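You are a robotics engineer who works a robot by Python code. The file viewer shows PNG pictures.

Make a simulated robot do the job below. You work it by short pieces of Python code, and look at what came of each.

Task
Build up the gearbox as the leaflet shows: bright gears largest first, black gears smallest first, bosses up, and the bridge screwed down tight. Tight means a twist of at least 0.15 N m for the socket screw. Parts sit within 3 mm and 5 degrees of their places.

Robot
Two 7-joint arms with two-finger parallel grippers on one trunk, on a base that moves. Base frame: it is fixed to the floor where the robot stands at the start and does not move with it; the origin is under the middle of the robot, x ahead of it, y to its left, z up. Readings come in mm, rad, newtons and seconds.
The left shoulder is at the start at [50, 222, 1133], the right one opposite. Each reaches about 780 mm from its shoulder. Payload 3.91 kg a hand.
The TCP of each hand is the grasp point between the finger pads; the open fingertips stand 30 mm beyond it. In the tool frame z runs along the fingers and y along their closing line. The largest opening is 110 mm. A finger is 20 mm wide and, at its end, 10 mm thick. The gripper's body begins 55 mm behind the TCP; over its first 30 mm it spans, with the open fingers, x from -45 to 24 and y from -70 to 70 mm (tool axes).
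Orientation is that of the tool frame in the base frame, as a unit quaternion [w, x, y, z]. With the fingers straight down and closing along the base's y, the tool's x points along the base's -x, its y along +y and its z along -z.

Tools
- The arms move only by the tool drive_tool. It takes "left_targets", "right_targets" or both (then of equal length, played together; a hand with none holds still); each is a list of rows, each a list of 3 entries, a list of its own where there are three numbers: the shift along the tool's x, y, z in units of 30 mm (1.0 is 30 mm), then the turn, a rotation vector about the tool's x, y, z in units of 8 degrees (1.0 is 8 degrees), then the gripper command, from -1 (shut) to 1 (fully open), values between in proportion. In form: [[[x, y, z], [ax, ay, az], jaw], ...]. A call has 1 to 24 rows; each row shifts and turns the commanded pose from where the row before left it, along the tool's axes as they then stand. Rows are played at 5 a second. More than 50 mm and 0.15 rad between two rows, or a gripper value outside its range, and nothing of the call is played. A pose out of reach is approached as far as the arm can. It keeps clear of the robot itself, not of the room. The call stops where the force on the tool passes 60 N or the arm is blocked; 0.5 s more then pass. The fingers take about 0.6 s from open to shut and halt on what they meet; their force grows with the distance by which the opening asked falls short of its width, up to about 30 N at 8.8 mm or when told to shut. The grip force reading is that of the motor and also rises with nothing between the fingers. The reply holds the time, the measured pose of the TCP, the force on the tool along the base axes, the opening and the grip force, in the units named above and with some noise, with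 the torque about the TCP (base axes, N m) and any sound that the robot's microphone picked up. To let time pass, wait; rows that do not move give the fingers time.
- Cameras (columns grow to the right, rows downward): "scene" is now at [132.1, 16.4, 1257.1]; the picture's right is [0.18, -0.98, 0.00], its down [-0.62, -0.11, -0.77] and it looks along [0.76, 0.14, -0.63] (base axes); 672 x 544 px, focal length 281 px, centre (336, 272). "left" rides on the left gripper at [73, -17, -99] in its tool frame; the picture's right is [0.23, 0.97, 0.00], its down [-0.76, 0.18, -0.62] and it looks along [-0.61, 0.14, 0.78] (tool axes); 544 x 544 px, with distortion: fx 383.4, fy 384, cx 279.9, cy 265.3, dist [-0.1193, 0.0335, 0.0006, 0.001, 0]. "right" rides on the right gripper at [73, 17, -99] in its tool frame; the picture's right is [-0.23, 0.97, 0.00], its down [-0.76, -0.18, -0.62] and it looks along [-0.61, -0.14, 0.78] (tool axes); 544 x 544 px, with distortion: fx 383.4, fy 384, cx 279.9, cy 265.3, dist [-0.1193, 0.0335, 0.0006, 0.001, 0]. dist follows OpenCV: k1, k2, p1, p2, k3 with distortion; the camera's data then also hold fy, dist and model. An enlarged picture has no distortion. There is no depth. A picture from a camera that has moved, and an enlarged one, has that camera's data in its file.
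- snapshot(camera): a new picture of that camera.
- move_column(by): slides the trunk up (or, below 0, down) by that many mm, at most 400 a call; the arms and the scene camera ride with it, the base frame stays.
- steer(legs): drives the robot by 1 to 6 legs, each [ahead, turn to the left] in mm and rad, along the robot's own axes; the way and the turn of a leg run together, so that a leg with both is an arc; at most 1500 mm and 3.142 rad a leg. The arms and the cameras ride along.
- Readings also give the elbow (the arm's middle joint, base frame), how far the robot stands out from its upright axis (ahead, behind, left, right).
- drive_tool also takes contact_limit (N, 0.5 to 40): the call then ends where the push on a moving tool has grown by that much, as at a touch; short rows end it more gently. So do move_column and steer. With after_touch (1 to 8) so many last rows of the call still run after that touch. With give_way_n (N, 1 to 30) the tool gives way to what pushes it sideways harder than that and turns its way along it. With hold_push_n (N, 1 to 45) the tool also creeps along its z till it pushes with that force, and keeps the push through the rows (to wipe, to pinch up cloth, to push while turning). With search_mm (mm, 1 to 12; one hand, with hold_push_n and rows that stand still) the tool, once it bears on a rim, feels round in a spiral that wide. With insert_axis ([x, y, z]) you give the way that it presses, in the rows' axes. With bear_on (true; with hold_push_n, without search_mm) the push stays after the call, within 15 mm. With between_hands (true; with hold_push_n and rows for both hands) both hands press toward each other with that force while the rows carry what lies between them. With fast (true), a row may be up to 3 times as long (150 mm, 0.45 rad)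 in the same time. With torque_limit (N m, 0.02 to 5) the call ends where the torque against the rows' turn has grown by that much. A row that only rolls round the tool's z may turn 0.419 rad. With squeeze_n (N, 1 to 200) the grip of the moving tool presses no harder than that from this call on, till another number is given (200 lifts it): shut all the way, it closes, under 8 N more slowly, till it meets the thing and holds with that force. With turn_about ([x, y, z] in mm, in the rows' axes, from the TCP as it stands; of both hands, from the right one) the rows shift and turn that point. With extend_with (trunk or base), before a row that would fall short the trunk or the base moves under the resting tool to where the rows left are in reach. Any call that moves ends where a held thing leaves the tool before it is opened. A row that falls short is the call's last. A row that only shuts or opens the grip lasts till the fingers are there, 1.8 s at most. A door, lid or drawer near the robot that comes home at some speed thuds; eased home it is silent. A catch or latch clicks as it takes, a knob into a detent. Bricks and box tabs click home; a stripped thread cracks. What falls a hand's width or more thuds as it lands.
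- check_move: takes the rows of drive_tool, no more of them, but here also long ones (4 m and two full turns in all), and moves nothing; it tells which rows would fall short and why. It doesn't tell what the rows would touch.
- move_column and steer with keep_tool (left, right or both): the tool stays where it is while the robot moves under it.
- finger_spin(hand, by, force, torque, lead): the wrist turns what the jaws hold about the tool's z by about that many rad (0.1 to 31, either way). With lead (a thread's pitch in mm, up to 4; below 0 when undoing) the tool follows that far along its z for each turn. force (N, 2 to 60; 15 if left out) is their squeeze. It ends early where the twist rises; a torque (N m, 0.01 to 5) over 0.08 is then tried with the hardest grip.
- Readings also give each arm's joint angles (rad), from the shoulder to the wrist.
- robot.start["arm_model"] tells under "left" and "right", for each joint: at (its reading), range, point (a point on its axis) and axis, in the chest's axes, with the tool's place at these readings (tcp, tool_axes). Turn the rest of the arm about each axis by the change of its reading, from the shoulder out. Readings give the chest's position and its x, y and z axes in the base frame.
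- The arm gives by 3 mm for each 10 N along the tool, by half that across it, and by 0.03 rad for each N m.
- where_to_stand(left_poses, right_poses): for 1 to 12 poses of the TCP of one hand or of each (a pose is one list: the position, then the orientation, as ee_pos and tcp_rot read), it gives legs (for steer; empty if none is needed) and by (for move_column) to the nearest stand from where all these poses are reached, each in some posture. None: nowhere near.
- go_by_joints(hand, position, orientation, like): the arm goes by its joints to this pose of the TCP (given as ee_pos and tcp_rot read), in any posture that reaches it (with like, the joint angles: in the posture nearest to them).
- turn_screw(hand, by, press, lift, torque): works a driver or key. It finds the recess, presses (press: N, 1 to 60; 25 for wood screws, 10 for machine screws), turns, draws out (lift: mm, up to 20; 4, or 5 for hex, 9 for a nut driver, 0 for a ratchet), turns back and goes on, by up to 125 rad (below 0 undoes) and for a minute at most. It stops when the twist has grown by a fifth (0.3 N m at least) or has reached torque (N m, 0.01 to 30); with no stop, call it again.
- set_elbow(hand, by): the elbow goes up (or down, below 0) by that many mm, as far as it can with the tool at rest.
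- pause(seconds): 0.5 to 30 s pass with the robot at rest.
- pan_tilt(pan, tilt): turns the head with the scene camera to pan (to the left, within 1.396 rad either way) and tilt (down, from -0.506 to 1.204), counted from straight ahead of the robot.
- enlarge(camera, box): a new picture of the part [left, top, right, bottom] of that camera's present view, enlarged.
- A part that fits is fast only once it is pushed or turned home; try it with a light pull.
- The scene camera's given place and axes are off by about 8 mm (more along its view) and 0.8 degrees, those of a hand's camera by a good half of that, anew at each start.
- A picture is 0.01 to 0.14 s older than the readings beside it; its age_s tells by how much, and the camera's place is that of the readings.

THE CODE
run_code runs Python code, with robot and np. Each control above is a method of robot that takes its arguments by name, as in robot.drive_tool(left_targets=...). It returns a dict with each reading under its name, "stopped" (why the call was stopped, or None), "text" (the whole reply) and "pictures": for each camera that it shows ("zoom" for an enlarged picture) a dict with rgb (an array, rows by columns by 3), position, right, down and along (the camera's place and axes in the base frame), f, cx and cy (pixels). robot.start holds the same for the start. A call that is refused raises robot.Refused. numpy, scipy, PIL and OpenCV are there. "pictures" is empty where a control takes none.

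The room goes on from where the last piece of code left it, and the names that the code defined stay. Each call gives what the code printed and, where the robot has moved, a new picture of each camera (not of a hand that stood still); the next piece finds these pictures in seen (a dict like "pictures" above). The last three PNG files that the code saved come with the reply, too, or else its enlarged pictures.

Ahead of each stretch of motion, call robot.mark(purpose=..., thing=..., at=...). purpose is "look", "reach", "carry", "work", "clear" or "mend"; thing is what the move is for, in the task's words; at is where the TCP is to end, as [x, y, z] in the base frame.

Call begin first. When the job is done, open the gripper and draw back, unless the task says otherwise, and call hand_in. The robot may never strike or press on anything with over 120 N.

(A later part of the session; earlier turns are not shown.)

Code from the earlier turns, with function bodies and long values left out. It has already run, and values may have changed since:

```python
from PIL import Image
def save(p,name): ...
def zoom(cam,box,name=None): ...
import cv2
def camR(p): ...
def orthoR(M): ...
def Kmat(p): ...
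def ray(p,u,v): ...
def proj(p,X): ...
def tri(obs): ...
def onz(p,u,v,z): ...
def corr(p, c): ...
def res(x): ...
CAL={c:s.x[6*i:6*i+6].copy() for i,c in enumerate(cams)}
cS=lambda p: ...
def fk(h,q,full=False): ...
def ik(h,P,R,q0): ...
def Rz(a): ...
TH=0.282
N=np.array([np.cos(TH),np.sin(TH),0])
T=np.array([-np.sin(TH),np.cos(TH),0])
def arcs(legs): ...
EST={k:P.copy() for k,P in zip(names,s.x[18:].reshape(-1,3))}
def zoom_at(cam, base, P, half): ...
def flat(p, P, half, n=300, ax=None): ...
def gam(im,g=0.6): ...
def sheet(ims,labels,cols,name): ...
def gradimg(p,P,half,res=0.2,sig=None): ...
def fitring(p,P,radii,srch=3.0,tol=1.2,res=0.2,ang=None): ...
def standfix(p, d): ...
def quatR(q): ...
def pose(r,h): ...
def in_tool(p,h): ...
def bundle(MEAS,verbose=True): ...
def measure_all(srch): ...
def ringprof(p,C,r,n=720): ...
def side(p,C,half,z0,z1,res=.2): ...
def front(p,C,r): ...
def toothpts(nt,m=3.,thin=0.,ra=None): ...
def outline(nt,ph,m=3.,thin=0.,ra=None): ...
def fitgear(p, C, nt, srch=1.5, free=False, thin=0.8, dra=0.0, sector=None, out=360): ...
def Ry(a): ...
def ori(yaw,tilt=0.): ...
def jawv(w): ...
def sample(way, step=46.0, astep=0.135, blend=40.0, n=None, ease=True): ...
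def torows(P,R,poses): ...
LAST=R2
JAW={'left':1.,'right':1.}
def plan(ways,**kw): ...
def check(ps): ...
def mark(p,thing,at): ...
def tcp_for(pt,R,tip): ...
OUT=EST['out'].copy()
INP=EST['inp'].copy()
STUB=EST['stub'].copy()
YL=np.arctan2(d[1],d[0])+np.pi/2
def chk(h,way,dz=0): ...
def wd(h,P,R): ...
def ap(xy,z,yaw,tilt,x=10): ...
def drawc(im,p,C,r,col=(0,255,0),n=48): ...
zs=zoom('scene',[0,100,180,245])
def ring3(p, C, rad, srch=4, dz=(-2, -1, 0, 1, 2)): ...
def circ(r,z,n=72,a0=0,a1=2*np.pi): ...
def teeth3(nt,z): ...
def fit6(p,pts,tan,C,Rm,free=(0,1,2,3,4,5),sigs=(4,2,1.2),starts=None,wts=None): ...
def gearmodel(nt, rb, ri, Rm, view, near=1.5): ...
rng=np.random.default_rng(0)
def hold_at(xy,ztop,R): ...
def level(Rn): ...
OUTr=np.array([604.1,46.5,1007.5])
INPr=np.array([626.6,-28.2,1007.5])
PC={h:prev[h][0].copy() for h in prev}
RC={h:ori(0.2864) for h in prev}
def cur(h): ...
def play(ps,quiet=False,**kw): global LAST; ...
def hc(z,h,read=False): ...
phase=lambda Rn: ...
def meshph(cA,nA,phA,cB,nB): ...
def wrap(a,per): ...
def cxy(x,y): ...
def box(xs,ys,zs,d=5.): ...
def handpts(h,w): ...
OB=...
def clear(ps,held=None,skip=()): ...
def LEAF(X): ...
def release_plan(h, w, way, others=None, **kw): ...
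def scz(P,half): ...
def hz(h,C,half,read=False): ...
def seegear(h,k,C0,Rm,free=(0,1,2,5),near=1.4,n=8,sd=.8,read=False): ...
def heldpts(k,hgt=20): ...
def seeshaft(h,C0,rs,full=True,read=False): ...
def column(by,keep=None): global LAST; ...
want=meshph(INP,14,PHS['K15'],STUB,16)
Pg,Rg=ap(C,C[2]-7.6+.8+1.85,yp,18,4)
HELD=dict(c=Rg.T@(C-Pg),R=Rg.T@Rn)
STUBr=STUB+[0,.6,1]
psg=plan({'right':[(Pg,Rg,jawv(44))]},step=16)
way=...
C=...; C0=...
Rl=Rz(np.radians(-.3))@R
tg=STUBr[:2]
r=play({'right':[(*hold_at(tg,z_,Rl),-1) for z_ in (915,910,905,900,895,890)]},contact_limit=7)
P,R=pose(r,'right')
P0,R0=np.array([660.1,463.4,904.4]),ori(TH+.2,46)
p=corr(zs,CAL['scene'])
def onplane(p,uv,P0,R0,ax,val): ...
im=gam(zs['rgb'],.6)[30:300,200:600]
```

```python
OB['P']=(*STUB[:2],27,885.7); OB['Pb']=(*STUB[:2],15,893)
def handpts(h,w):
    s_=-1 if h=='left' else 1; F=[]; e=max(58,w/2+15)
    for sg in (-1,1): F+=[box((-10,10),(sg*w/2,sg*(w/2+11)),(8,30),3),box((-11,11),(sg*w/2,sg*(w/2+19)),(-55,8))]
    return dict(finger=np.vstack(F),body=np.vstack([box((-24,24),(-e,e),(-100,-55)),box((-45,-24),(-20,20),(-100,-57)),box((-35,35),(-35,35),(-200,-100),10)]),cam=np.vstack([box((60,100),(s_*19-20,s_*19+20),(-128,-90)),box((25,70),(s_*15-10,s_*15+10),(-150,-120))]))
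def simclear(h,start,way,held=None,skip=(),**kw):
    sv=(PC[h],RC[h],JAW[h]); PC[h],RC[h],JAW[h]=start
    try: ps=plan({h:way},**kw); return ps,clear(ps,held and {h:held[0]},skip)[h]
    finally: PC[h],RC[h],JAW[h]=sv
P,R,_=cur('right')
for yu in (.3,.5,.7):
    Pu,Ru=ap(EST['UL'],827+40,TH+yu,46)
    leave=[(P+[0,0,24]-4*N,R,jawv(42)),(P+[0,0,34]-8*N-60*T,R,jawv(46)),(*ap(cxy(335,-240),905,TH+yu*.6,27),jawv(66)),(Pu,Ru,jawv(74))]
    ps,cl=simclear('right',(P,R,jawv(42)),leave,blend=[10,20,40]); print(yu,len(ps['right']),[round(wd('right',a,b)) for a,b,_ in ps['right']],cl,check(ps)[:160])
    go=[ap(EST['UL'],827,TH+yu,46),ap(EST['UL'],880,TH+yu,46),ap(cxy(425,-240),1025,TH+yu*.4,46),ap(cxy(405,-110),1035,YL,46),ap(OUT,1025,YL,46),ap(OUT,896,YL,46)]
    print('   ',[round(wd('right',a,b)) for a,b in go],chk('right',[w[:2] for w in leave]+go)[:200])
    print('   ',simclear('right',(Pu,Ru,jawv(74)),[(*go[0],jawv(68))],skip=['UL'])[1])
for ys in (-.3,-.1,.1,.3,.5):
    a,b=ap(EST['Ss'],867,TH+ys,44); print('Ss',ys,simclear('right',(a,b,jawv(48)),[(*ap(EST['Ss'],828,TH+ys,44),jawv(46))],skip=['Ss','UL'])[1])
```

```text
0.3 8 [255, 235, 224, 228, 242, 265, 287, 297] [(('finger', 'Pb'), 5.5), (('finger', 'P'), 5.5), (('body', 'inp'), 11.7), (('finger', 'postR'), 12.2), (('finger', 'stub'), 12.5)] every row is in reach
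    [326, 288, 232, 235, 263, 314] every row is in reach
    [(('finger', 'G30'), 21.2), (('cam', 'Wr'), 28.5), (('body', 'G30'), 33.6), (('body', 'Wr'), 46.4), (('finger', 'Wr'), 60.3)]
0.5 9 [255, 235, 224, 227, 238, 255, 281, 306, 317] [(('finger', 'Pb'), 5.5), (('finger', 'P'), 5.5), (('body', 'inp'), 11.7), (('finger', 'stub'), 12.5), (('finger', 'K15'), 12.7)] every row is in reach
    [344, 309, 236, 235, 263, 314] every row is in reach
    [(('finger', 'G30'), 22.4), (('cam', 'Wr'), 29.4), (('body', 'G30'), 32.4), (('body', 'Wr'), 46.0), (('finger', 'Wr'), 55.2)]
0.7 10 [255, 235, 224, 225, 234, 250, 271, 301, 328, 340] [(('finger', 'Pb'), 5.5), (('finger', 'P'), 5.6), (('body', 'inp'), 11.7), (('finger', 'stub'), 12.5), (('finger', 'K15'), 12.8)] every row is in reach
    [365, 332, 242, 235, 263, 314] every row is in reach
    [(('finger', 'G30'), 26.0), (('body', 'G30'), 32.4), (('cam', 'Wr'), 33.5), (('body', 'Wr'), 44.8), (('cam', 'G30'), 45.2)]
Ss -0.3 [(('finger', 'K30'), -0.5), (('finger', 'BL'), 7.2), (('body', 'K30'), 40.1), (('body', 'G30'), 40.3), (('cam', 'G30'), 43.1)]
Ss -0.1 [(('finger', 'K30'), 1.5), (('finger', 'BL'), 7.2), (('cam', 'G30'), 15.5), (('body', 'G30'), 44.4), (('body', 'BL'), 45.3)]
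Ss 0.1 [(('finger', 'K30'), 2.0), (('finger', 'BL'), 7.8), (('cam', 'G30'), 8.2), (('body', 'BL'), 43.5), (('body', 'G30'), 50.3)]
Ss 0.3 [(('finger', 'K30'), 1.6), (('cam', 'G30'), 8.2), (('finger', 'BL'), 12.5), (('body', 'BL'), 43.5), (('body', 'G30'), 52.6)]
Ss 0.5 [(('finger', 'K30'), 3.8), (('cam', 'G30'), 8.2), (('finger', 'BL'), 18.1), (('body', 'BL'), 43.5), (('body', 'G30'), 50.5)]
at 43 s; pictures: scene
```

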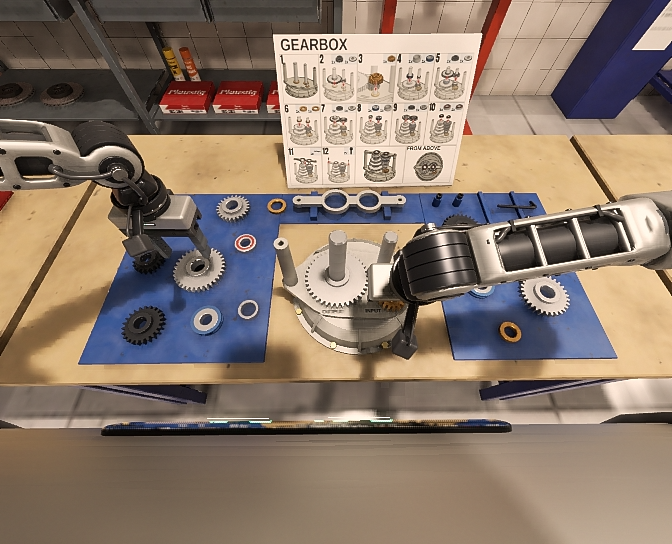

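```python
yu=.4; Pu,Ru=ap(EST['UL'],827+36,TH+yu,46)
leave=[(P+[0,0,24]-4*N,R,jawv(42)),(P+[0,0,34]-8*N-60*T,R,jawv(46)),(*ap(cxy(335,-240),905,TH+yu*.6,27),jawv(66)),(Pu,Ru,jawv(74))]
ps,cl=release_plan('right',42,leave,blend=[10,20,40],step=40); t=check(ps); print(cl,t)
RING=dict(UL=(28,22,15.8,14),Us=(28,22,12.8,14),SL=(19,None,15.5,14),Ss=(16,None,12.5,14),Wl=(22,None,15.8,8),Wr=(19,None,12.8,8),BL=(26,22.4,17.7,12),Bs=(23,19.4,14.6,12))
def seering(h,k,C0,Rm=np.eye(3),free=(0,1,2),n=8,sd=.8,read=False,bottom=True):
    ro,rm,ri,hg=RING[k]; p=hz(h,C0-[0,0,hg/2],ro+9,read); a=np.arctan2(*(Rm.T@(p['position']-C0))[[1,0]])
    L=[circ(ro-.2,-.2),circ(ri,0)]+([circ(rm,0)] if rm else [])+([circ(ro-.2,-hg,36,a-1.1,a+1.1)] if bottom else [])
    sc=max(1,p['f']/np.linalg.norm(p['position']-C0)/4)
    return fit6(p,np.vstack([l[0] for l in L]),np.vstack([l[1] for l in L]),C0,Rm,free=free,sigs=(3.5*sc,1.8*sc,1.*sc),starts=[np.zeros(len(free))]+[rng.normal(0,sd,len(free)) for _ in range(n)])
if 'every row' in t and cl['right'][0][1]>2:
    mark('reach','blue ring with the large bore',Pu); r=play(ps); print(r['right_joint angles'])
    C,Rn,sc_,im=seering('right','UL',EST['UL']+[0,0,1.5]); print(C,C-EST['UL'],sc_)
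    p=scz([*INP[:2],885],75); sheet([im,cv2.resize(gam(p['rgb']),(672,544))[:,64:608]],['UL','mesh'],2,'f1.png')
```

```text
{'right': [(('finger', 'P'), 4.8), (('finger', 'Pb'), 5.3), (('body', 'inp'), 11.6), (('finger', 'K15'), 12.1), (('finger', 'stub'), 12.3)]} every row is in reach
right 10 rows t 45.5 pos [ 681.3 -239.1  889.3] err [-1.49 -0.08 -1.73] rot [ 0.12 -0.07  0.18] F [-0.5, -0.5, -1.1] M [-0.01, -0.03, 0.03] w 73.7 0.0 elbow [472.2, -516.8, 1212.9]
[0.977, 1.527, -1.862, 2.162, -0.223, -0.358, 1.489]
[ 694.63 -227.97  839.2 ] [0.48 1.82 2.69] 0.3966778000858357
at 46 s; pictures: scene, right, f1.png
```

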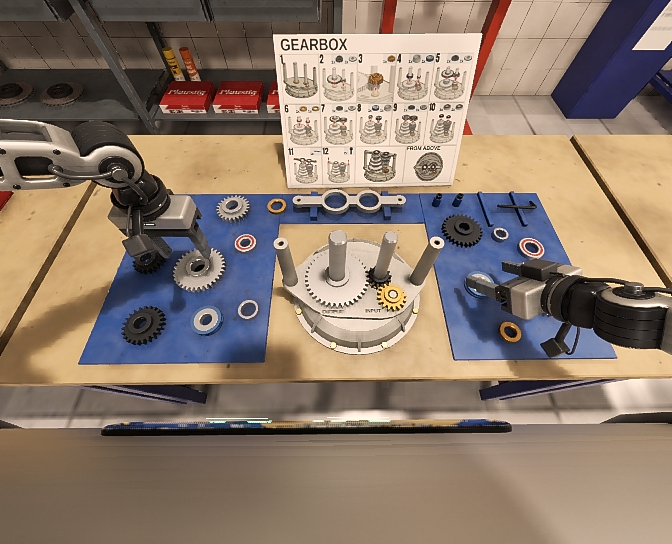

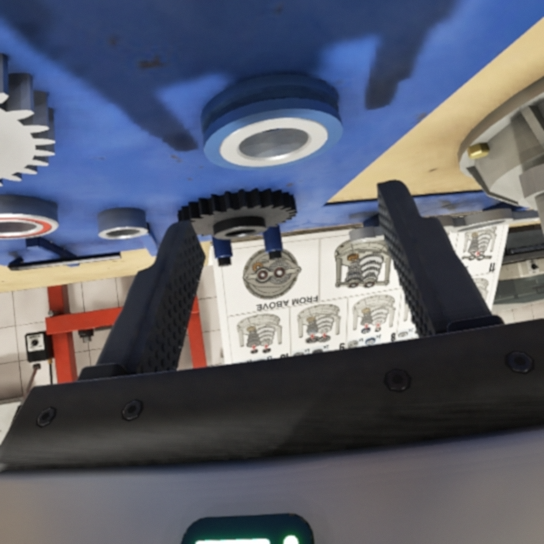

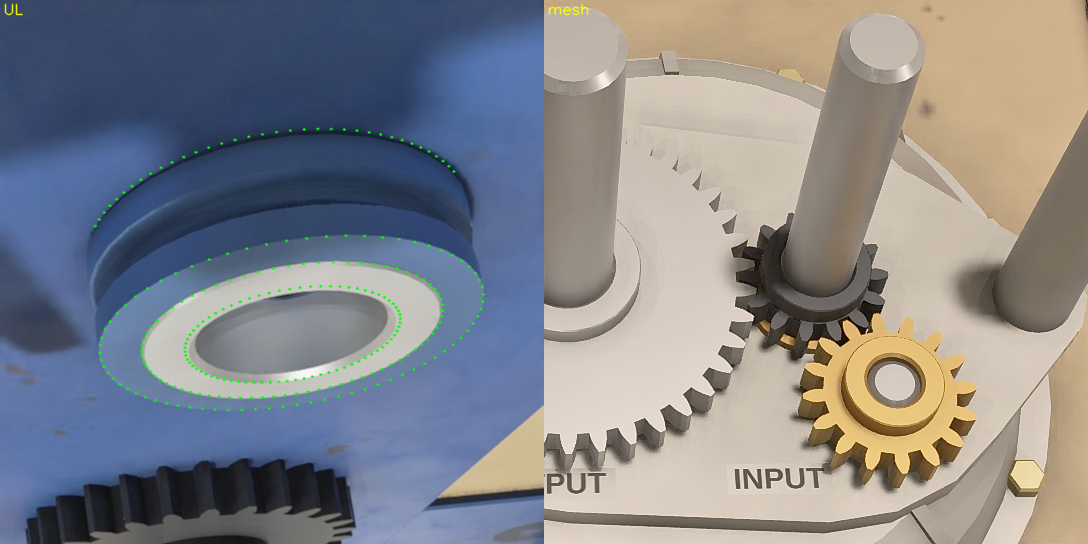

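```python
Pg,Rg=ap(C,C[2]-12,TH+yu,46); HELD=dict(c=Rg.T@(C-Pg),R=Rg.T); OB.pop('UL')
psg=plan({'right':[(Pg,Rg,jawv(68))]},step=16); psg['right']+=[(Pg,Rg,-1.)]
mark('reach','blue ring with the large bore',Pg); r=play(psg)
Ro=ori(YL,46)
if 53<r['right_gripper_width']<57:
    way=[(*hold_at(C,895,Rg),-1),(*hold_at(cxy(428,-245),1040,ori(TH+yu*.4,46)),-1),(*hold_at(cxy(405,-110),1046,Ro),-1),(*hold_at(OUTr-10*T,1042,Ro),-1),(*hold_at(OUTr,1033,Ro),-1)]
    ps=plan({'right':way},blend=[40,60,50,8]); cl=clear(ps,{'right':heldpts('UL',14)}); t=check(ps); print(cl,t)
    if 'every row' in t and cl['right'][0][1]>4:
        mark('carry','blue ring with the large bore',way[-1][0]); r=play(ps); print(r['right_joint angles'])
        P,R,_=cur('right'); C0=P+R@HELD['c']
        C,Rn,sc_,im=seering('right','UL',C0,R@HELD['R'],free=range(5),sd=.5); print('UL',C0,C,'axis',np.degrees(Rn[:,2]))
        Co,im1=seeshaft('right',OUTr+[0,1,1],14,False); Ci,im2=seeshaft('right',INPr+[0,1,1],11); print(Co,Co-OUT,Ci,Ci-INP)
        sheet([im,im1,im2],['UL','out','inp'],3,'f1.png')
```

```text
right 5 rows t 47.7 pos [ 682.8 -237.1  854.6] err [-0.47  0.1  -0.63] rot [ 0.12 -0.07  0.18] F [0.3, 0.6, -0.3] M [0.0, 0.03, -0.04] w 51.5 30.2 elbow [490.1, -504.9, 1192.0]
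at 48 s; pictures: scene, right
```

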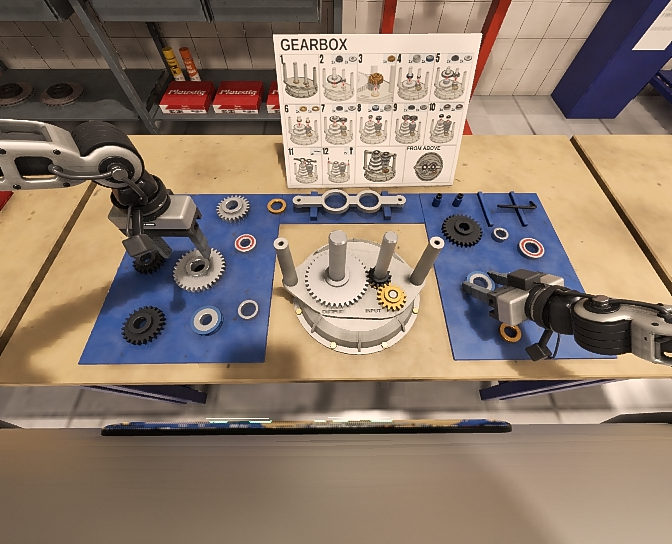

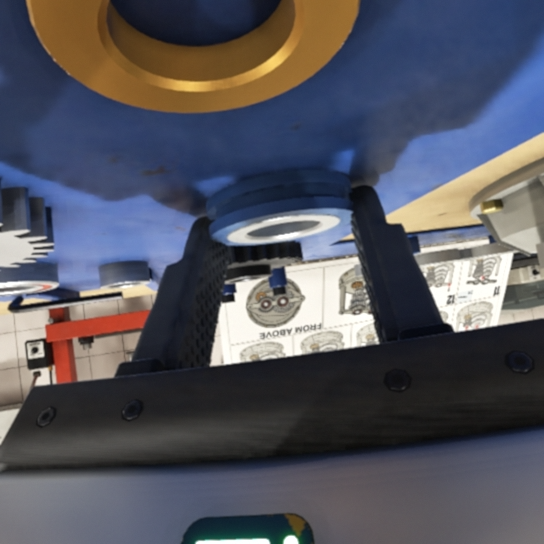

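```python
P,R,_=cur('right'); C0=P+R@HELD['c']
C1,Rn,sc_,im=seering('right','UL',C0,np.eye(3),free=range(5),sd=1.2,n=16); print('UL',C0,C1,'axis',np.degrees(Rn[:,2]),R.T@(C1-P),HELD['c'])
p=hz('right',C0-[0,0,7],40); im2=gam(p['rgb'],.6).copy()
for y in (-25.75,25.75):
    q=proj(p,np.array([P+R@[x,y,zz] for x,zz in [(-10,15),(-10,30),(10,30),(10,15)]])); cv2.polylines(im2,[np.round(q*16).astype(np.int32)],False,(255,255,0),1,cv2.LINE_AA,4)
sheet([im,im2],['fit','pads'],2,'f1.png')
zz=scz(C0,45); Image.fromarray(gam(zz['rgb'])).save('f2.png')
```

```text
UL [ 694.63 -227.97  839.2 ] [ 694.7  -228.05  838.76] axis [-0.31  0.15 57.29] [ 1.68 -0.11 21.97] [ 1.37 -0.   21.66]
at 48 s; pictures: f1.png, f2.png
```

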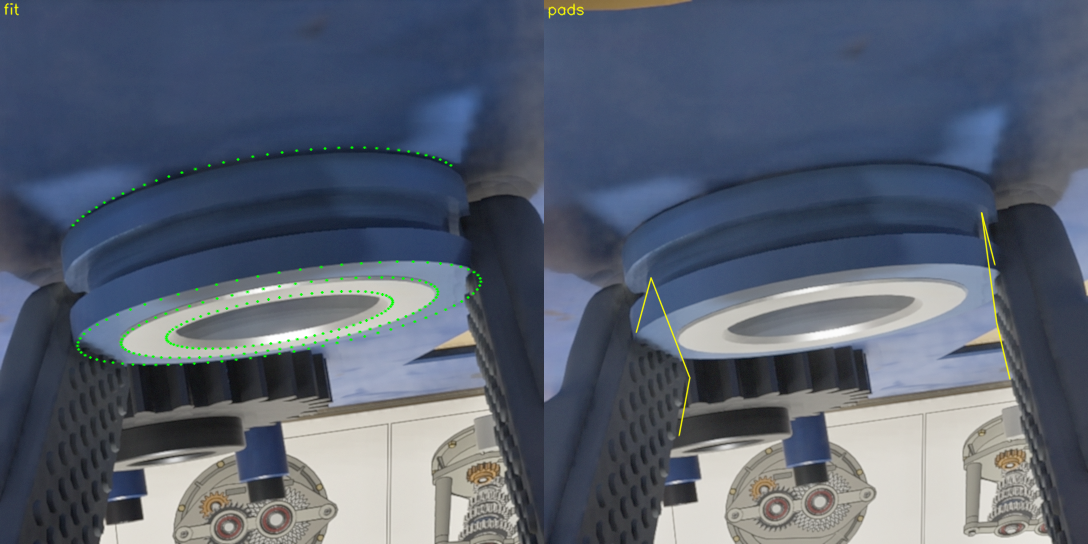

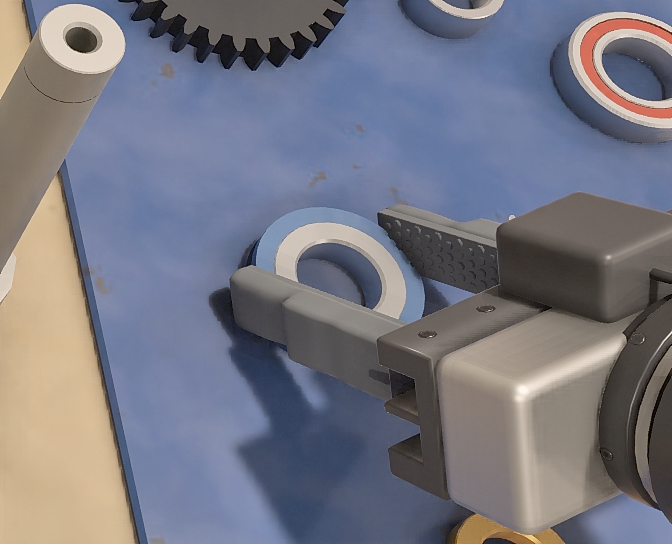

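```python
way=[(*hold_at(C,895,Rg),-1),(*hold_at(cxy(428,-245),1040,ori(TH+yu*.4,46)),-1),(*hold_at(cxy(405,-110),1046,Ro),-1),(*hold_at(OUTr-10*T,1042,Ro),-1),(*hold_at(OUTr,1033,Ro),-1)]
ps=plan({'right':way},blend=[40,60,50,8]); cl=clear(ps,{'right':heldpts('UL',14)}); t=check(ps); print(cl,t)
if 'every row' in t and cl['right'][0][1]>4:
    mark('carry','blue ring with the large bore',way[-1][0]); r=play(ps); print(r['right_joint angles'])
    P,R,_=cur('right'); C0=P+R@HELD['c']
    C,Rn,sc_,im=seering('right','UL',C0,R@HELD['R'],free=range(5),sd=.5); print('UL',C0,C,'axis',np.degrees(Rn[:,2]))
    Co,im1=seeshaft('right',OUTr+[0,1,1],14,False); Ci,im2=seeshaft('right',INPr+[0,1,1],11); print(Co,Co-OUT,Ci,Ci-INP)
    sheet([im,im1,im2],['UL','out','inp'],3,'f1.png')
```

```text
{'right': [(('held', 'out'), 17.4), (('finger', 'out'), 17.9), (('held', 'inp'), 22.1), (('finger', 'inp'), 23.8), (('cam', 'Wr'), 31.2)]} every row is in reach
right 12 rows t 50.6 pos [ 590.1   43.2 1048.4] err [ 0.01  0.92 -0.63] rot [ 0.15  0.1  -0.09] F [0.7, -0.3, -1.5] M [-0.01, 0.0, -0.01] w 51.5 30.3 elbow [661.8, -200.8, 1217.1]
[1.531, 0.22, -1.749, 2.347, 0.717, -1.881, 2.058]
UL [ 604.1   46.5 1033. ] [ 605.95   45.22 1031.9 ] axis [ 1.77  2.19 57.23]
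[ 606.62   46.84 1004.77] [ 3.43  0.69 -1.18] [ 602.32  -19.14 1018.17] [-23.41   9.44  12.19]
at 51 s; pictures: scene, right, f1.png
```

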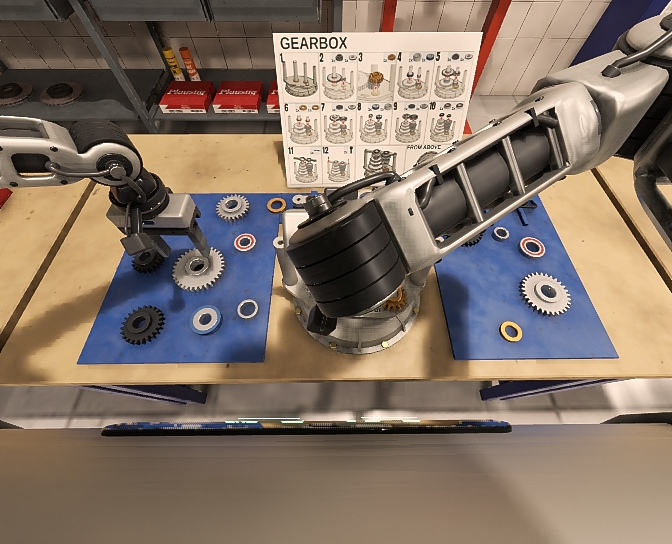

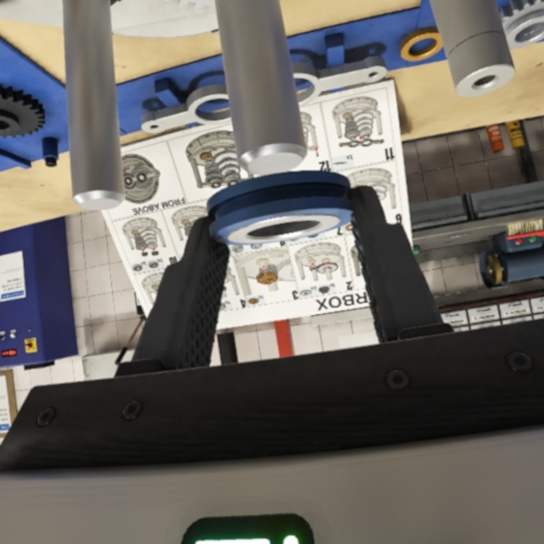

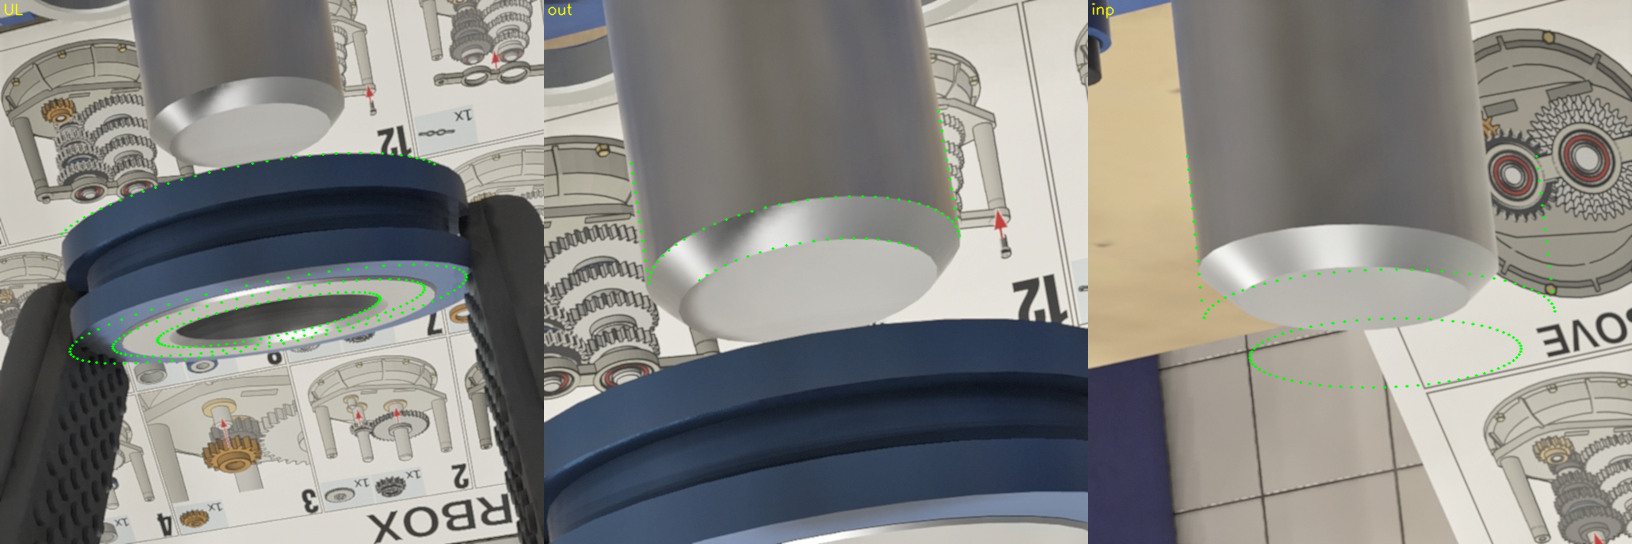

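```python
REF={'out':np.r_[OUT[:2],1006.],'inp':np.r_[INP[:2],1006.],'postL':EST['postL'].copy(),'postR':EST['postR'].copy()}
def topmodel(k,p,C0,full=True):
    a=np.arctan2(*(p['position']-C0)[[1,0]])
    if k in ('out','inp'):
        rs=13.9 if k=='out' else 10.9; L=[circ(rs-2.45,0) if full else circ(rs-2.45,0,20,a-1,a+1),circ(rs,-2.5,36,a-1.4,a+1.4)]
    else: rs=11.; L=[circ(10.5,0),circ(5,0)]
    d=np.linalg.norm((p['position']-C0)[:2]); b=np.arccos(min(.9,rs/d))
    for sg in (-1,1):
        zz=np.linspace(-12,-4,12); L.append((np.c_[rs*np.cos(a+sg*b)+0*zz,rs*np.sin(a+sg*b)+0*zz,zz],np.tile([0,0,1.],(12,1))))
    return np.vstack([l[0] for l in L]),np.vstack([l[1] for l in L])
def seetops(h,keys,off0=(0.5,.5,1.),part=(),read=False):
    A=np.zeros((3,3));b=np.zeros(3);ims=[]
    for k in keys:
        C0=REF[k]+off0; p=hz(h,C0-[0,0,3],23,read); pts_,tan_=topmodel(k,p,C0,k not in part)
        g=[np.array([0,0,0.])]+[x*np.array(p['right'])+y*np.array(p['down']) for x in (-2,0,2) for y in (-3,-1.5,1.5,3)]
        C,_,s1,im=fit6(p,pts_,tan_,C0,np.eye(3),free=(0,1,2),sigs=(6,3,2),starts=g); ims.append(im)
        d=C-p['position']; d/=np.linalg.norm(d); M=(np.eye(3)-np.outer(d,d))+.02*np.outer(d,d); A+=M; b+=M@(C-REF[k]); print(' ',k,C-REF[k],round(s1,3))
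    return np.linalg.solve(A,b),ims
off,ims=seetops('right',['out','inp','postL'],(1.5,.5,0)); print(off)
sheet(ims,['out','inp','postL'],3,'f1.png')
```

```text
out [ 1.13  0.19 -0.26] 0.447
  inp [-0.23  0.59  0.48] 0.447
  postL [ 1.51  0.13 -0.11] 0.431
[ 1.36  0.13 -0.14]
at 51 s; pictures: f1.png
```

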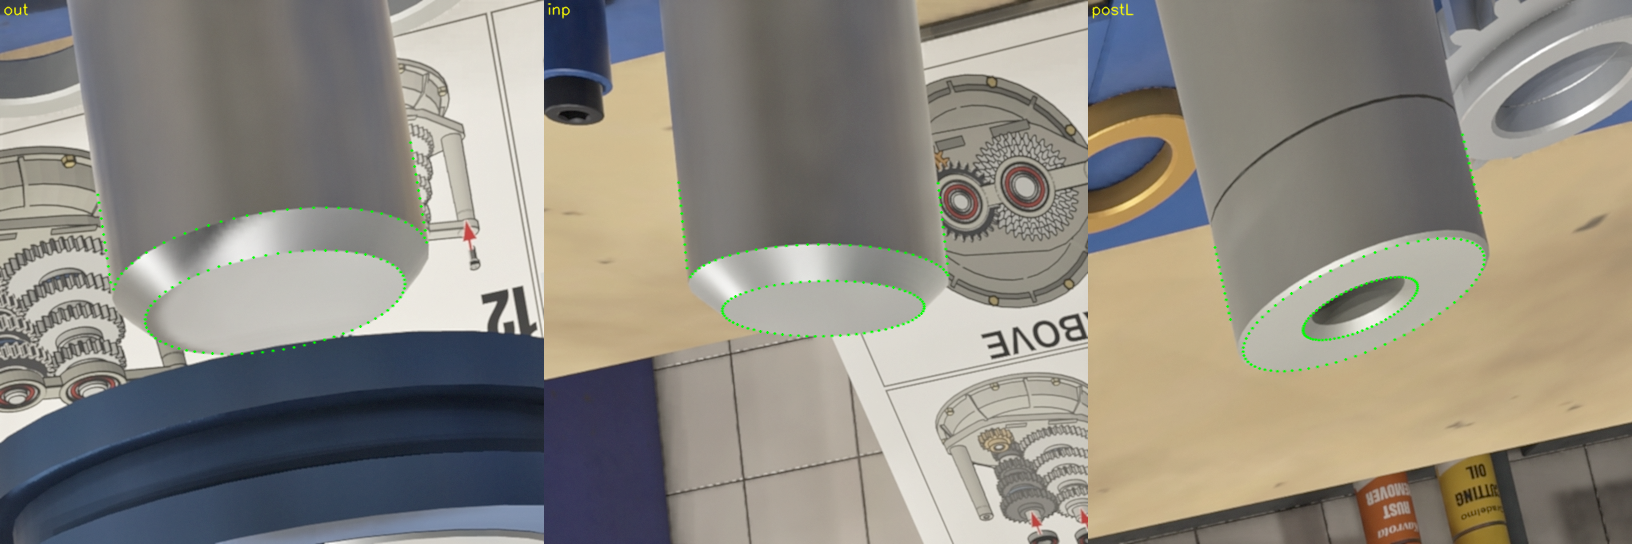

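```python
def thread(h,name,tg,Rl,hgt,zseat,ztop=1006.,mesh=False,stop=None,lim=6):
    # zseat: height of the part's top when seated; stop: end there without a touch
    mark('carry',name,hold_at(tg,stop or zseat,Rl)[0]); z0=(PC[h]+RC[h]@HELD['c'])[2]
    zslow=stop or (zseat+(16 if mesh else 3.5)); z1=ztop+hgt-9
    zs=[z0-(z0-ztop-hgt)*.6]+list(np.linspace(ztop+hgt-2,z1,2))
    if z1-zslow>14:
        r=play({h:[(*hold_at(tg,z_,Rl),-1) for z_ in zs]},contact_limit=9)
        if r['stopped'] or np.hypot(*r[h+'_contact_force'][:2])>6: return False
        r=play(plan({h:[(*hold_at(tg,zslow,Rl),-1)]},step=22))
        if r['stopped'] or np.hypot(*r[h+'_contact_force'][:2])>8: return False
        if stop: return True
        zs=[]; z1=zslow
    end=stop or zseat-3
    zs+=list(np.linspace(z1,end,int(np.ceil((z1-end)/4.6))+1)[1:])
    r=play({h:[(*hold_at(tg,z_,Rl),-1) for z_ in zs]},contact_limit=lim)
    if r['stopped']: PC[h]=np.r_[hold_at(tg,0,Rl)[0][:2],r[h+'_ee_pos'][2]]; RC[h]=Rl
    zt=(PC[h]+Rl@HELD['c'])[2]; print('top at',round(zt,1),'seat',zseat); return abs(zt-(stop or zseat))<2.5
HELD['c']=np.array([1.6,0,21.9])
ok=thread('right','blue ring with the large bore',(REF['out']+off)[:2],Ro,14,906.5); print(ok)
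```

```text
right 3 rows t 51.9 pos [ 589.2   42.2 1026.8] err [-1.33  0.14 -0.56] rot [0.21 0.11 0.05] F [1.6, 2.3, -2.4] M [0.02, 0.0, 0.02] w 51.5 29.1 elbow [662.0, -195.5, 1218.7]
right 6 rows t 53.5 pos [589.   43.3 926.8] err [-1.53  1.24  0.44] rot [0.21 0.11 0.05] F [-0.1, -0.2, -1.7] M [0.01, -0.01, 0.01] w 51.5 29.6 elbow [651.5, -183.0, 1169.0]
right 2 rows t 54.7 pos [590.7  42.8 923.3] err [0.17 0.74 3.44] rot [0.21 0.11 0.05] F [-0.2, 0.2, 0.2] M [-0.01, -0.03, -0.03] w 51.5 29.6 elbow [651.8, -180.5, 1167.4]
STOPPED stopped in row 2 (right hand): the force on the tool changed by as much as was asked; the commanded pose now lies on the row's line, as far along as the tool got
["stopped in row 2 (right hand): the force on the tool changed by as much as was asked; the commanded pose now lies on the row's line, as far along as the tool got"]
top at 906.9 seat 906.5
True
at 55 s; pictures: scene, right
```

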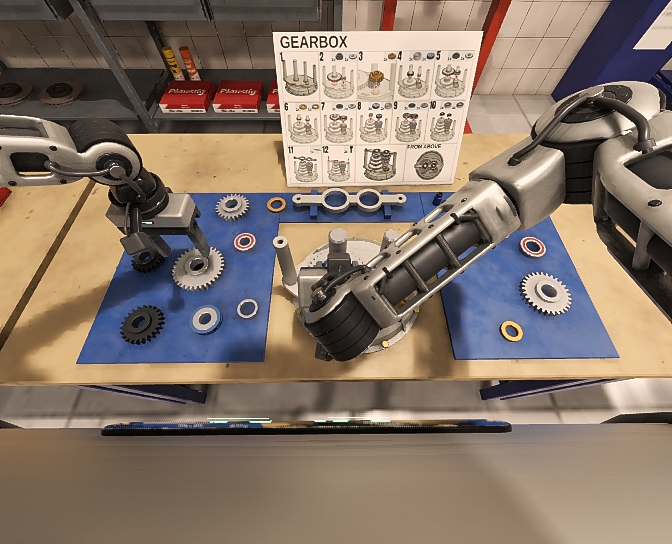

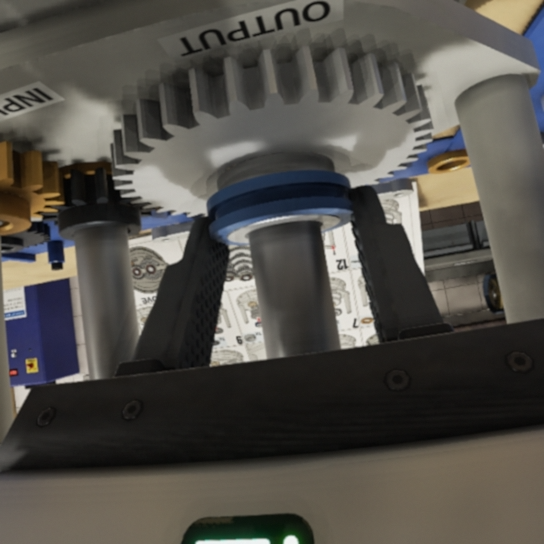

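```python
OB['UL']=(*OUT[:2],28,907); P,R,_=cur('right')
ys=.6; Ps,Rs=ap(EST['Ss'],828+36,TH+ys,45); Ri=ori(YL-.24,45)
leave=[(P+[0,0,124],R,jawv(68)),(*ap(cxy(420,-150),1022,YL+.15,45),jawv(58)),(*ap(cxy(480,-350),930,TH+ys*.9,45),jawv(48)),(Ps,Rs,jawv(46))]
ps,cl=release_plan('right',68,leave,blend=[14,60,40]); t=check(ps); print(cl,t,[round(wd('right',a,b)) for a,b,_ in ps['right']])
go=[ap(EST['Ss'],828,TH+ys,45),ap(EST['Ss'],880,TH+ys,45),ap(cxy(440,-230),1025,TH+.1,45),ap(cxy(400,-130),1030,YL-.24,45),ap(INP,1022,YL-.24,45),ap(INP,896,YL-.24,45)]
print([round(wd('right',a,b)) for a,b in go],chk('right',[w[:2] for w in leave]+go)[:200])
print(simclear('right',(*go[4],jawv(32)),[(*go[5],jawv(32))])[1],simclear('right',(Ps,Rs,jawv(46)),[(*go[0],jawv(42))],skip=['Ss'])[1])
```

```text
{'right': [(('finger', 'UL'), 5.7), (('finger', 'out'), 7.6), (('body', 'out'), 9.0), (('finger', 'inp'), 10.3), (('finger', 'G40'), 14.9)]} every row is in reach [315, 303, 284, 269, 249, 234, 230, 238, 258, 289, 327, 370, 411, 440, 452]
[470, 445, 247, 245, 237, 290] every row is in reach
[(('finger', 'inp'), 5.0), (('finger', 'G40'), 10.3), (('finger', 'K15'), 10.3), (('body', 'out'), 11.0), (('body', 'inp'), 11.6)] [(('cam', 'G30'), 5.6), (('finger', 'K30'), 6.9), (('finger', 'BL'), 19.5), (('body', 'BL'), 42.3), (('body', 'G30'), 46.4)]
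at 55 s; pictures: scene
```

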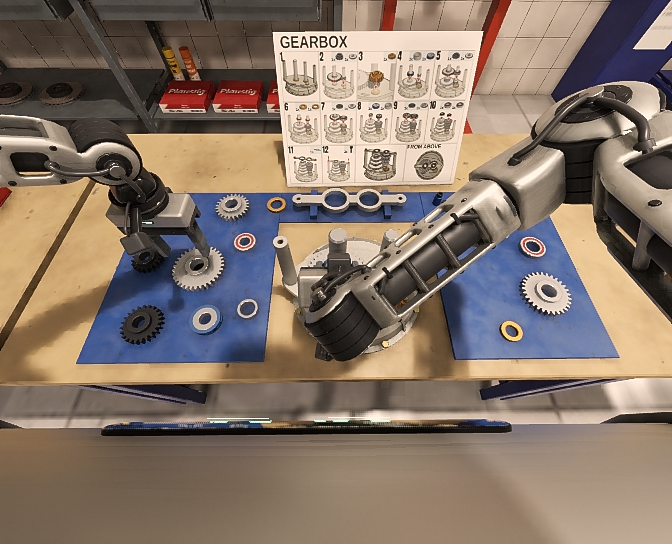

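```python
ys=.75; tl=43.5; Ps,Rs=ap(EST['Ss'],829+36,TH+ys,tl); Ri=ori(YL-.24,tl)
leave=[(P+[0,0,124],R,jawv(68)),(*ap(cxy(420,-150),1022,YL+.15,45),jawv(58)),(*ap(cxy(480,-350),930,TH+ys*.9,tl),jawv(48)),(Ps,Rs,jawv(46))]
ps,cl=release_plan('right',68,leave,blend=[14,60,40]); t=check(ps); print(cl,t)
print(simclear('right',(Ps,Rs,jawv(46)),[(*ap(EST['Ss'],829,TH+ys,tl),jawv(42))],skip=['Ss'])[1])
if 'every row' in t and cl['right'][0][1]>2:
    mark('reach','small sleeve',Ps); r=play(ps); print(r['right_joint angles'])
    C,Rn,sc_,im=seering('right','Ss',EST['Ss']+[0,1,2]); print(C,C-EST['Ss'],sc_)
    Image.fromarray(im).save('f1.png')
```

```text
{'right': [(('finger', 'UL'), 5.7), (('finger', 'out'), 7.6), (('body', 'out'), 9.0), (('finger', 'inp'), 10.3), (('finger', 'G40'), 14.9)]} every row is in reach
[(('finger', 'K30'), 10.0), (('cam', 'G30'), 10.5), (('finger', 'BL'), 23.6), (('body', 'G30'), 44.6), (('body', 'BL'), 45.1)]
right 15 rows t 58.7 pos [ 828.3 -281.7  891.9] err [-1.18 -0.54 -1.74] rot [-0.03  0.03  0.07] F [0.3, -0.5, -0.1] M [0.0, 0.02, 0.01] w 46.6 0.1 elbow [539.1, -482.9, 1188.3]
[1.374, 1.292, -1.97, 1.457, 2.512, -0.485, -1.307]
[ 836.65 -267.2   838.59] [0.3  2.46 2.09] 0.5422938279977356
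at 59 s; pictures: scene, right, f1.png
```

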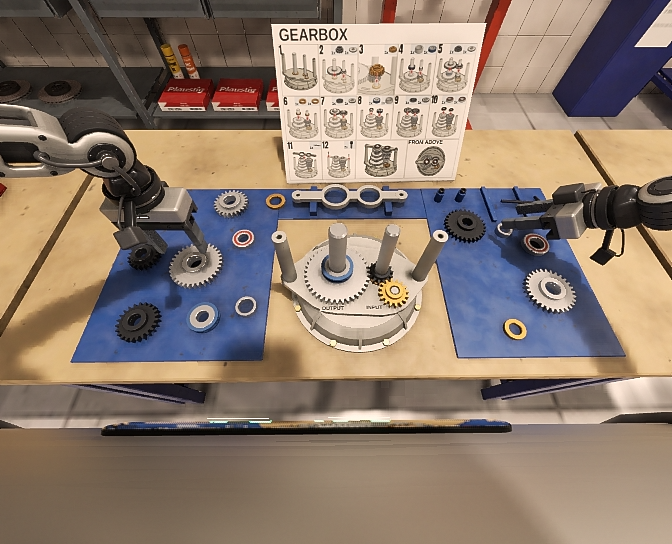

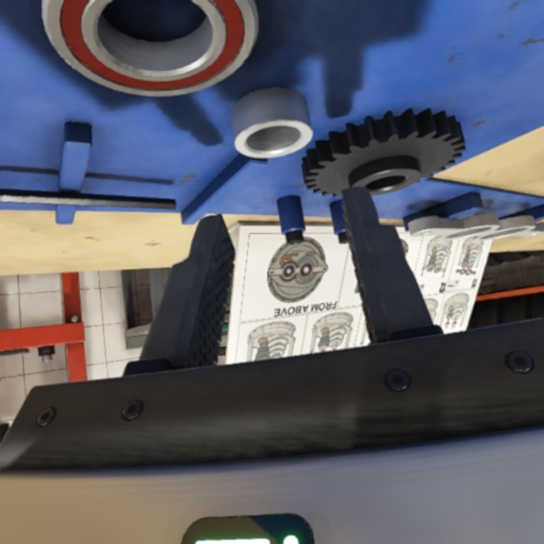

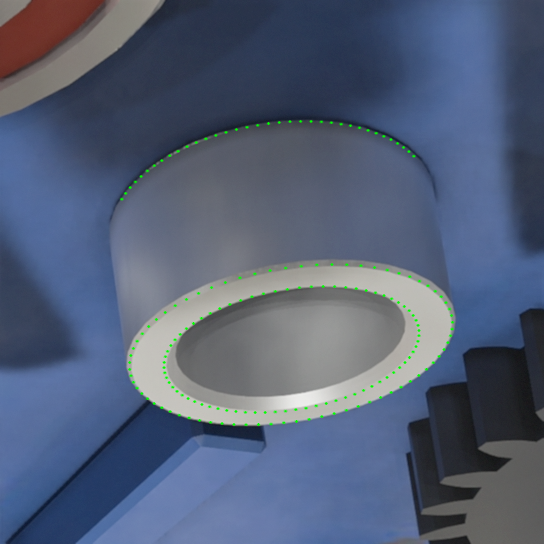

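```python
KEYV=[hc(zoom('right',[0,100,240,260]),'right'),hc(zoom('right',[255,175,375,265]),'right'),scz([915,-300,840],70),scz([905,-150,850],45)]
Pg,Rg=ap(C,C[2]-9,TH+ys,tl); HELD=dict(c=Rg.T@(C-Pg),R=Rg.T); OB.pop('Ss')
psg=plan({'right':[(Pg,Rg,jawv(42))]},step=16); psg['right']+=[(Pg,Rg,-1.)]
mark('reach','small sleeve',Pg); r=play(psg)
if 28<r['right_gripper_width']<33:
    way=[(*hold_at(C,895,Rg),-1),(*hold_at(cxy(440,-230),1036,ori(TH+.1,tl)),-1),(*hold_at(cxy(400,-130),1042,Ri),-1),(*hold_at(INPr+5*N-4*T,1040,Ri),-1),(*hold_at(INPr,1031,Ri),-1)]
    ps=plan({'right':way},blend=[40,60,40,6]); cl=clear(ps,{'right':heldpts('Ss',14)}); t=check(ps); print(cl,t)
    if 'every row' in t and cl['right'][0][1]>4:
        mark('carry','small sleeve',way[-1][0]); r=play(ps); print(r['right_joint angles'])
        P,R,_=cur('right'); C0=P+R@HELD['c']
        C,Rn,sc_,im=seering('right','Ss',C0,R@HELD['R'],free=range(5),sd=.4); print('Ss',C0,C,'axis',np.degrees(Rn[:,2]))
        off,ims=seetops('right',['out','inp','postR'],(1.2,.3,0)); print(off)
        sheet([im]+ims,['Ss','out','inp','postR'],2,'f1.png')
```

```text
right 5 rows t 60.4 pos [ 830.7 -277.7  857.6] err [ 0.92  1.   -0.64] rot [ 0.23 -0.12  0.03] F [0.3, -0.6, -0.7] M [0.01, 0.01, 0.0] w 30.8 30.1 elbow [546.4, -472.5, 1168.8]
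{'right': [(('held', 'inp'), 10.3), (('finger', 'K30'), 10.7), (('finger', 'inp'), 15.1), (('cam', 'G30'), 16.0), (('held', 'K30'), 20.1)]} every row is in reach
right 12 rows t 63.5 pos [ 612.4  -27.7 1051.7] err [-0.82  1.21  1.06] rot [ 0.15 -0.08 -0.01] F [-0.1, -0.3, -1.0] M [-0.02, 0.02, 0.02] w 30.8 30.7 elbow [665.4, -250.9, 1255.6]
[1.66, 0.386, -1.847, 2.442, 0.866, -1.861, 2.272]
Ss [ 626.6  -28.2 1031. ] [ 625.92  -29.69 1030.29] axis [ 4.29  1.05 57.13]
  out [ 1.06 -0.06  0.32] 0.429
  inp [ 0.44 -0.24  0.89] 0.437
  postR [-0.32  0.22  1.8 ] 0.449
[ 0.6  -0.31  0.92]
at 64 s; pictures: scene, right, f1.png
```

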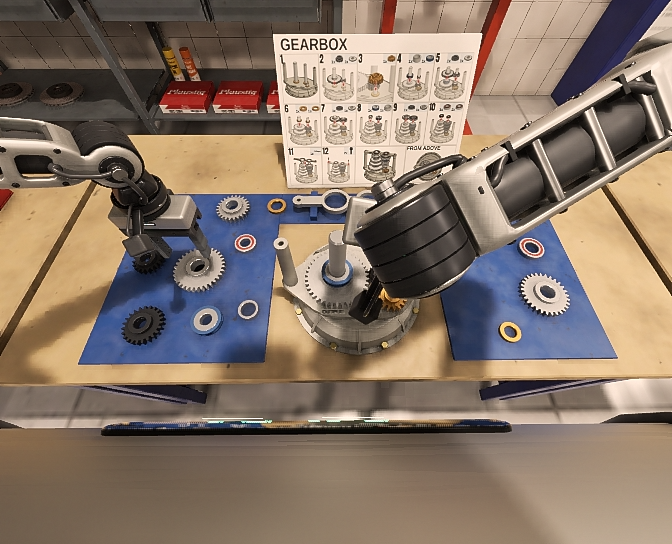

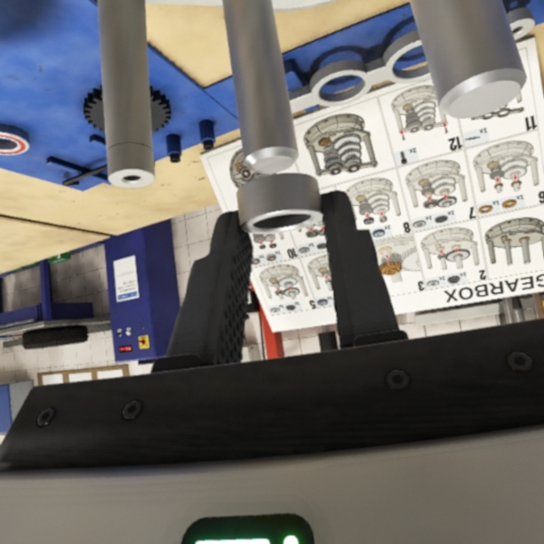

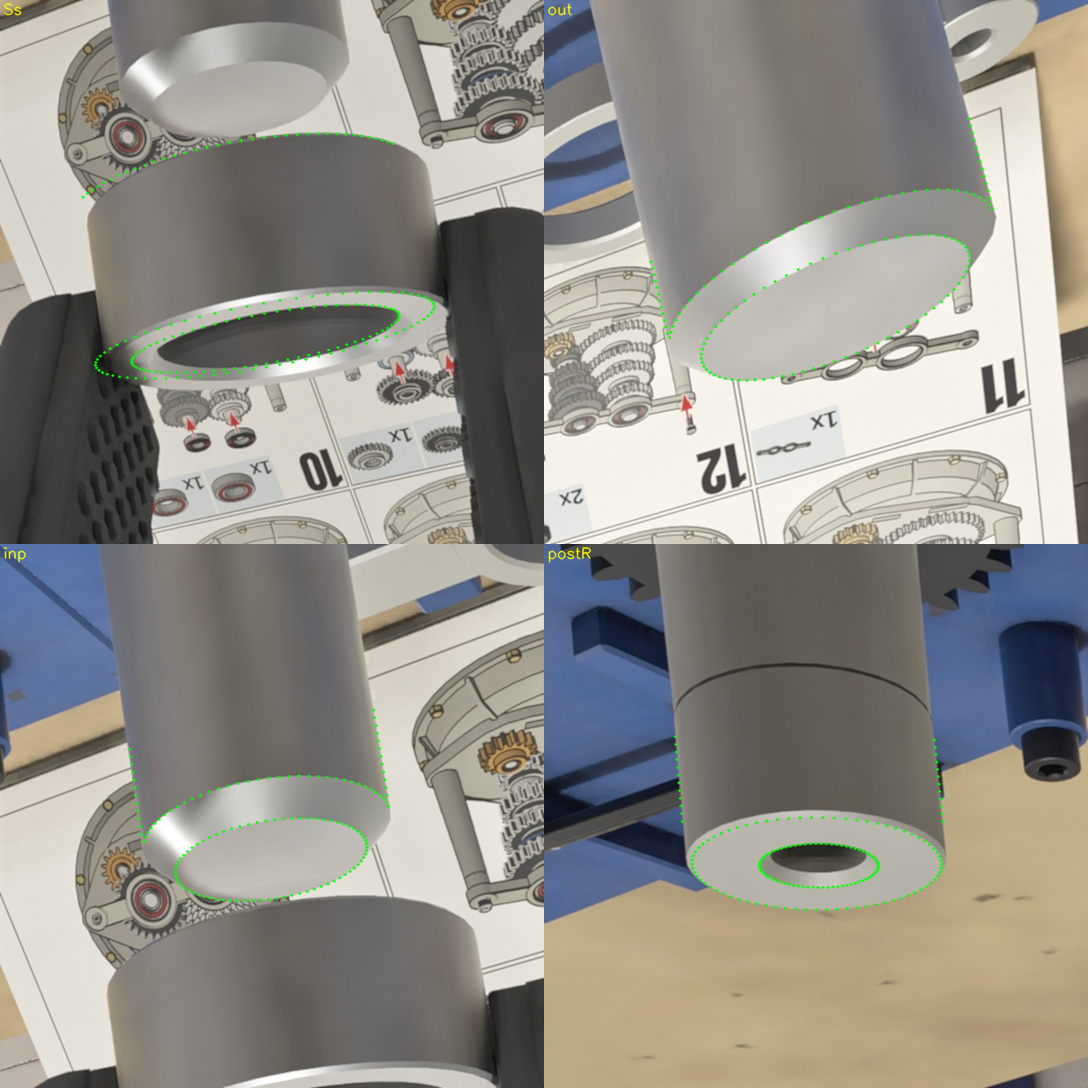

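```python
C,Rn,sc_,im=seering('right','Ss',C0,R@HELD['R'],free=(0,1,2),sd=.4); print('Ss',C0,C,sc_)
Image.fromarray(im).save('f1.png')
if np.linalg.norm(C-C0)<2:
    HELD['c']=R.T@((C+C0)/2-P)
    ok=thread('right','small sleeve',(REF['inp']+off)[:2],Ri,14,906.5+off[2],1006+off[2]); print(ok)
```

```text
Ss [ 626.6  -28.2 1031. ] [ 637.    -29.29 1026.5 ] 0.4435980736008731
at 64 s; pictures: f1.png
```

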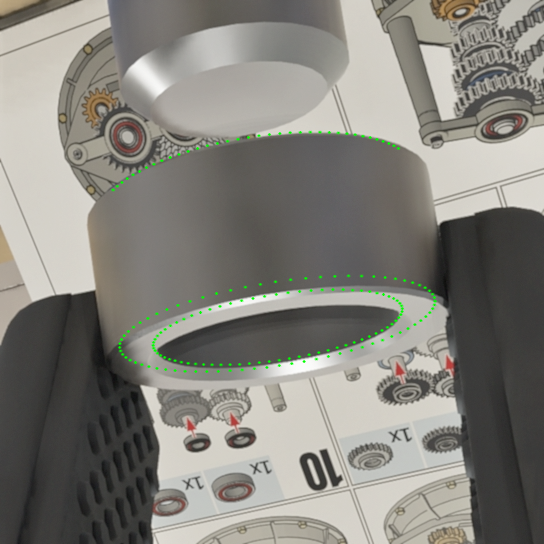

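```python
def seering(h,k,C0,Rm=np.eye(3),free=(0,1,2),n=8,sd=.6,read=False,bottom=True,coarse=1.):
    ro,rm,ri,hg=RING[k]; p=hz(h,C0-[0,0,hg/2],ro+9,read); v=Rm.T@(p['position']-C0); a=np.arctan2(v[1],v[0])
    L=[circ(ro-.35,0),circ(ri,0)]+([circ(rm,0)] if rm else [])+([circ(ro-.2,-hg,36,a-1.2,a+1.2)] if bottom else [])
    d=np.hypot(v[0],v[1])
    if d>2*ro and k[0]!='U':
        b=np.arccos(ro/d)
        for sg in (-1,1): zz=np.linspace(-hg+1,-1,14); L.append((np.c_[ro*np.cos(a+sg*b)+0*zz,ro*np.sin(a+sg*b)+0*zz,zz],np.tile([0,0,1.],(14,1))))
    sc=max(1,p['f']/np.linalg.norm(v)/4)
    return fit6(p,np.vstack([l[0] for l in L]),np.vstack([l[1] for l in L]),C0,Rm,free=free,sigs=(1.3*sc*coarse,.7*sc),starts=[np.zeros(len(free))]+[rng.normal(0,sd,len(free)) for _ in range(n)])
C,Rn,sc_,im=seering('right','Ss',C0,R@HELD['R'],free=range(5),sd=.5,n=14); print('Ss',C0,C,np.degrees(Rn[:,2]),sc_)
p=hz('right',C0-[0,0,7],25); im2=gam(p['rgb'],.7).copy(); drawc(im2,p,C0,15.7); drawc(im2,p,C0,12.5); drawc(im2,p,C0-[0,0,14],15.8,(255,0,0))
sheet([im,im2],['fit','predicted'],2,'f1.png')
```

```text
Ss [ 626.6  -28.2 1031. ] [ 625.88  -28.46 1030.99] [ 0.63 -0.03 57.29] 0.4989131192221431
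at 64 s; pictures: f1.png
```

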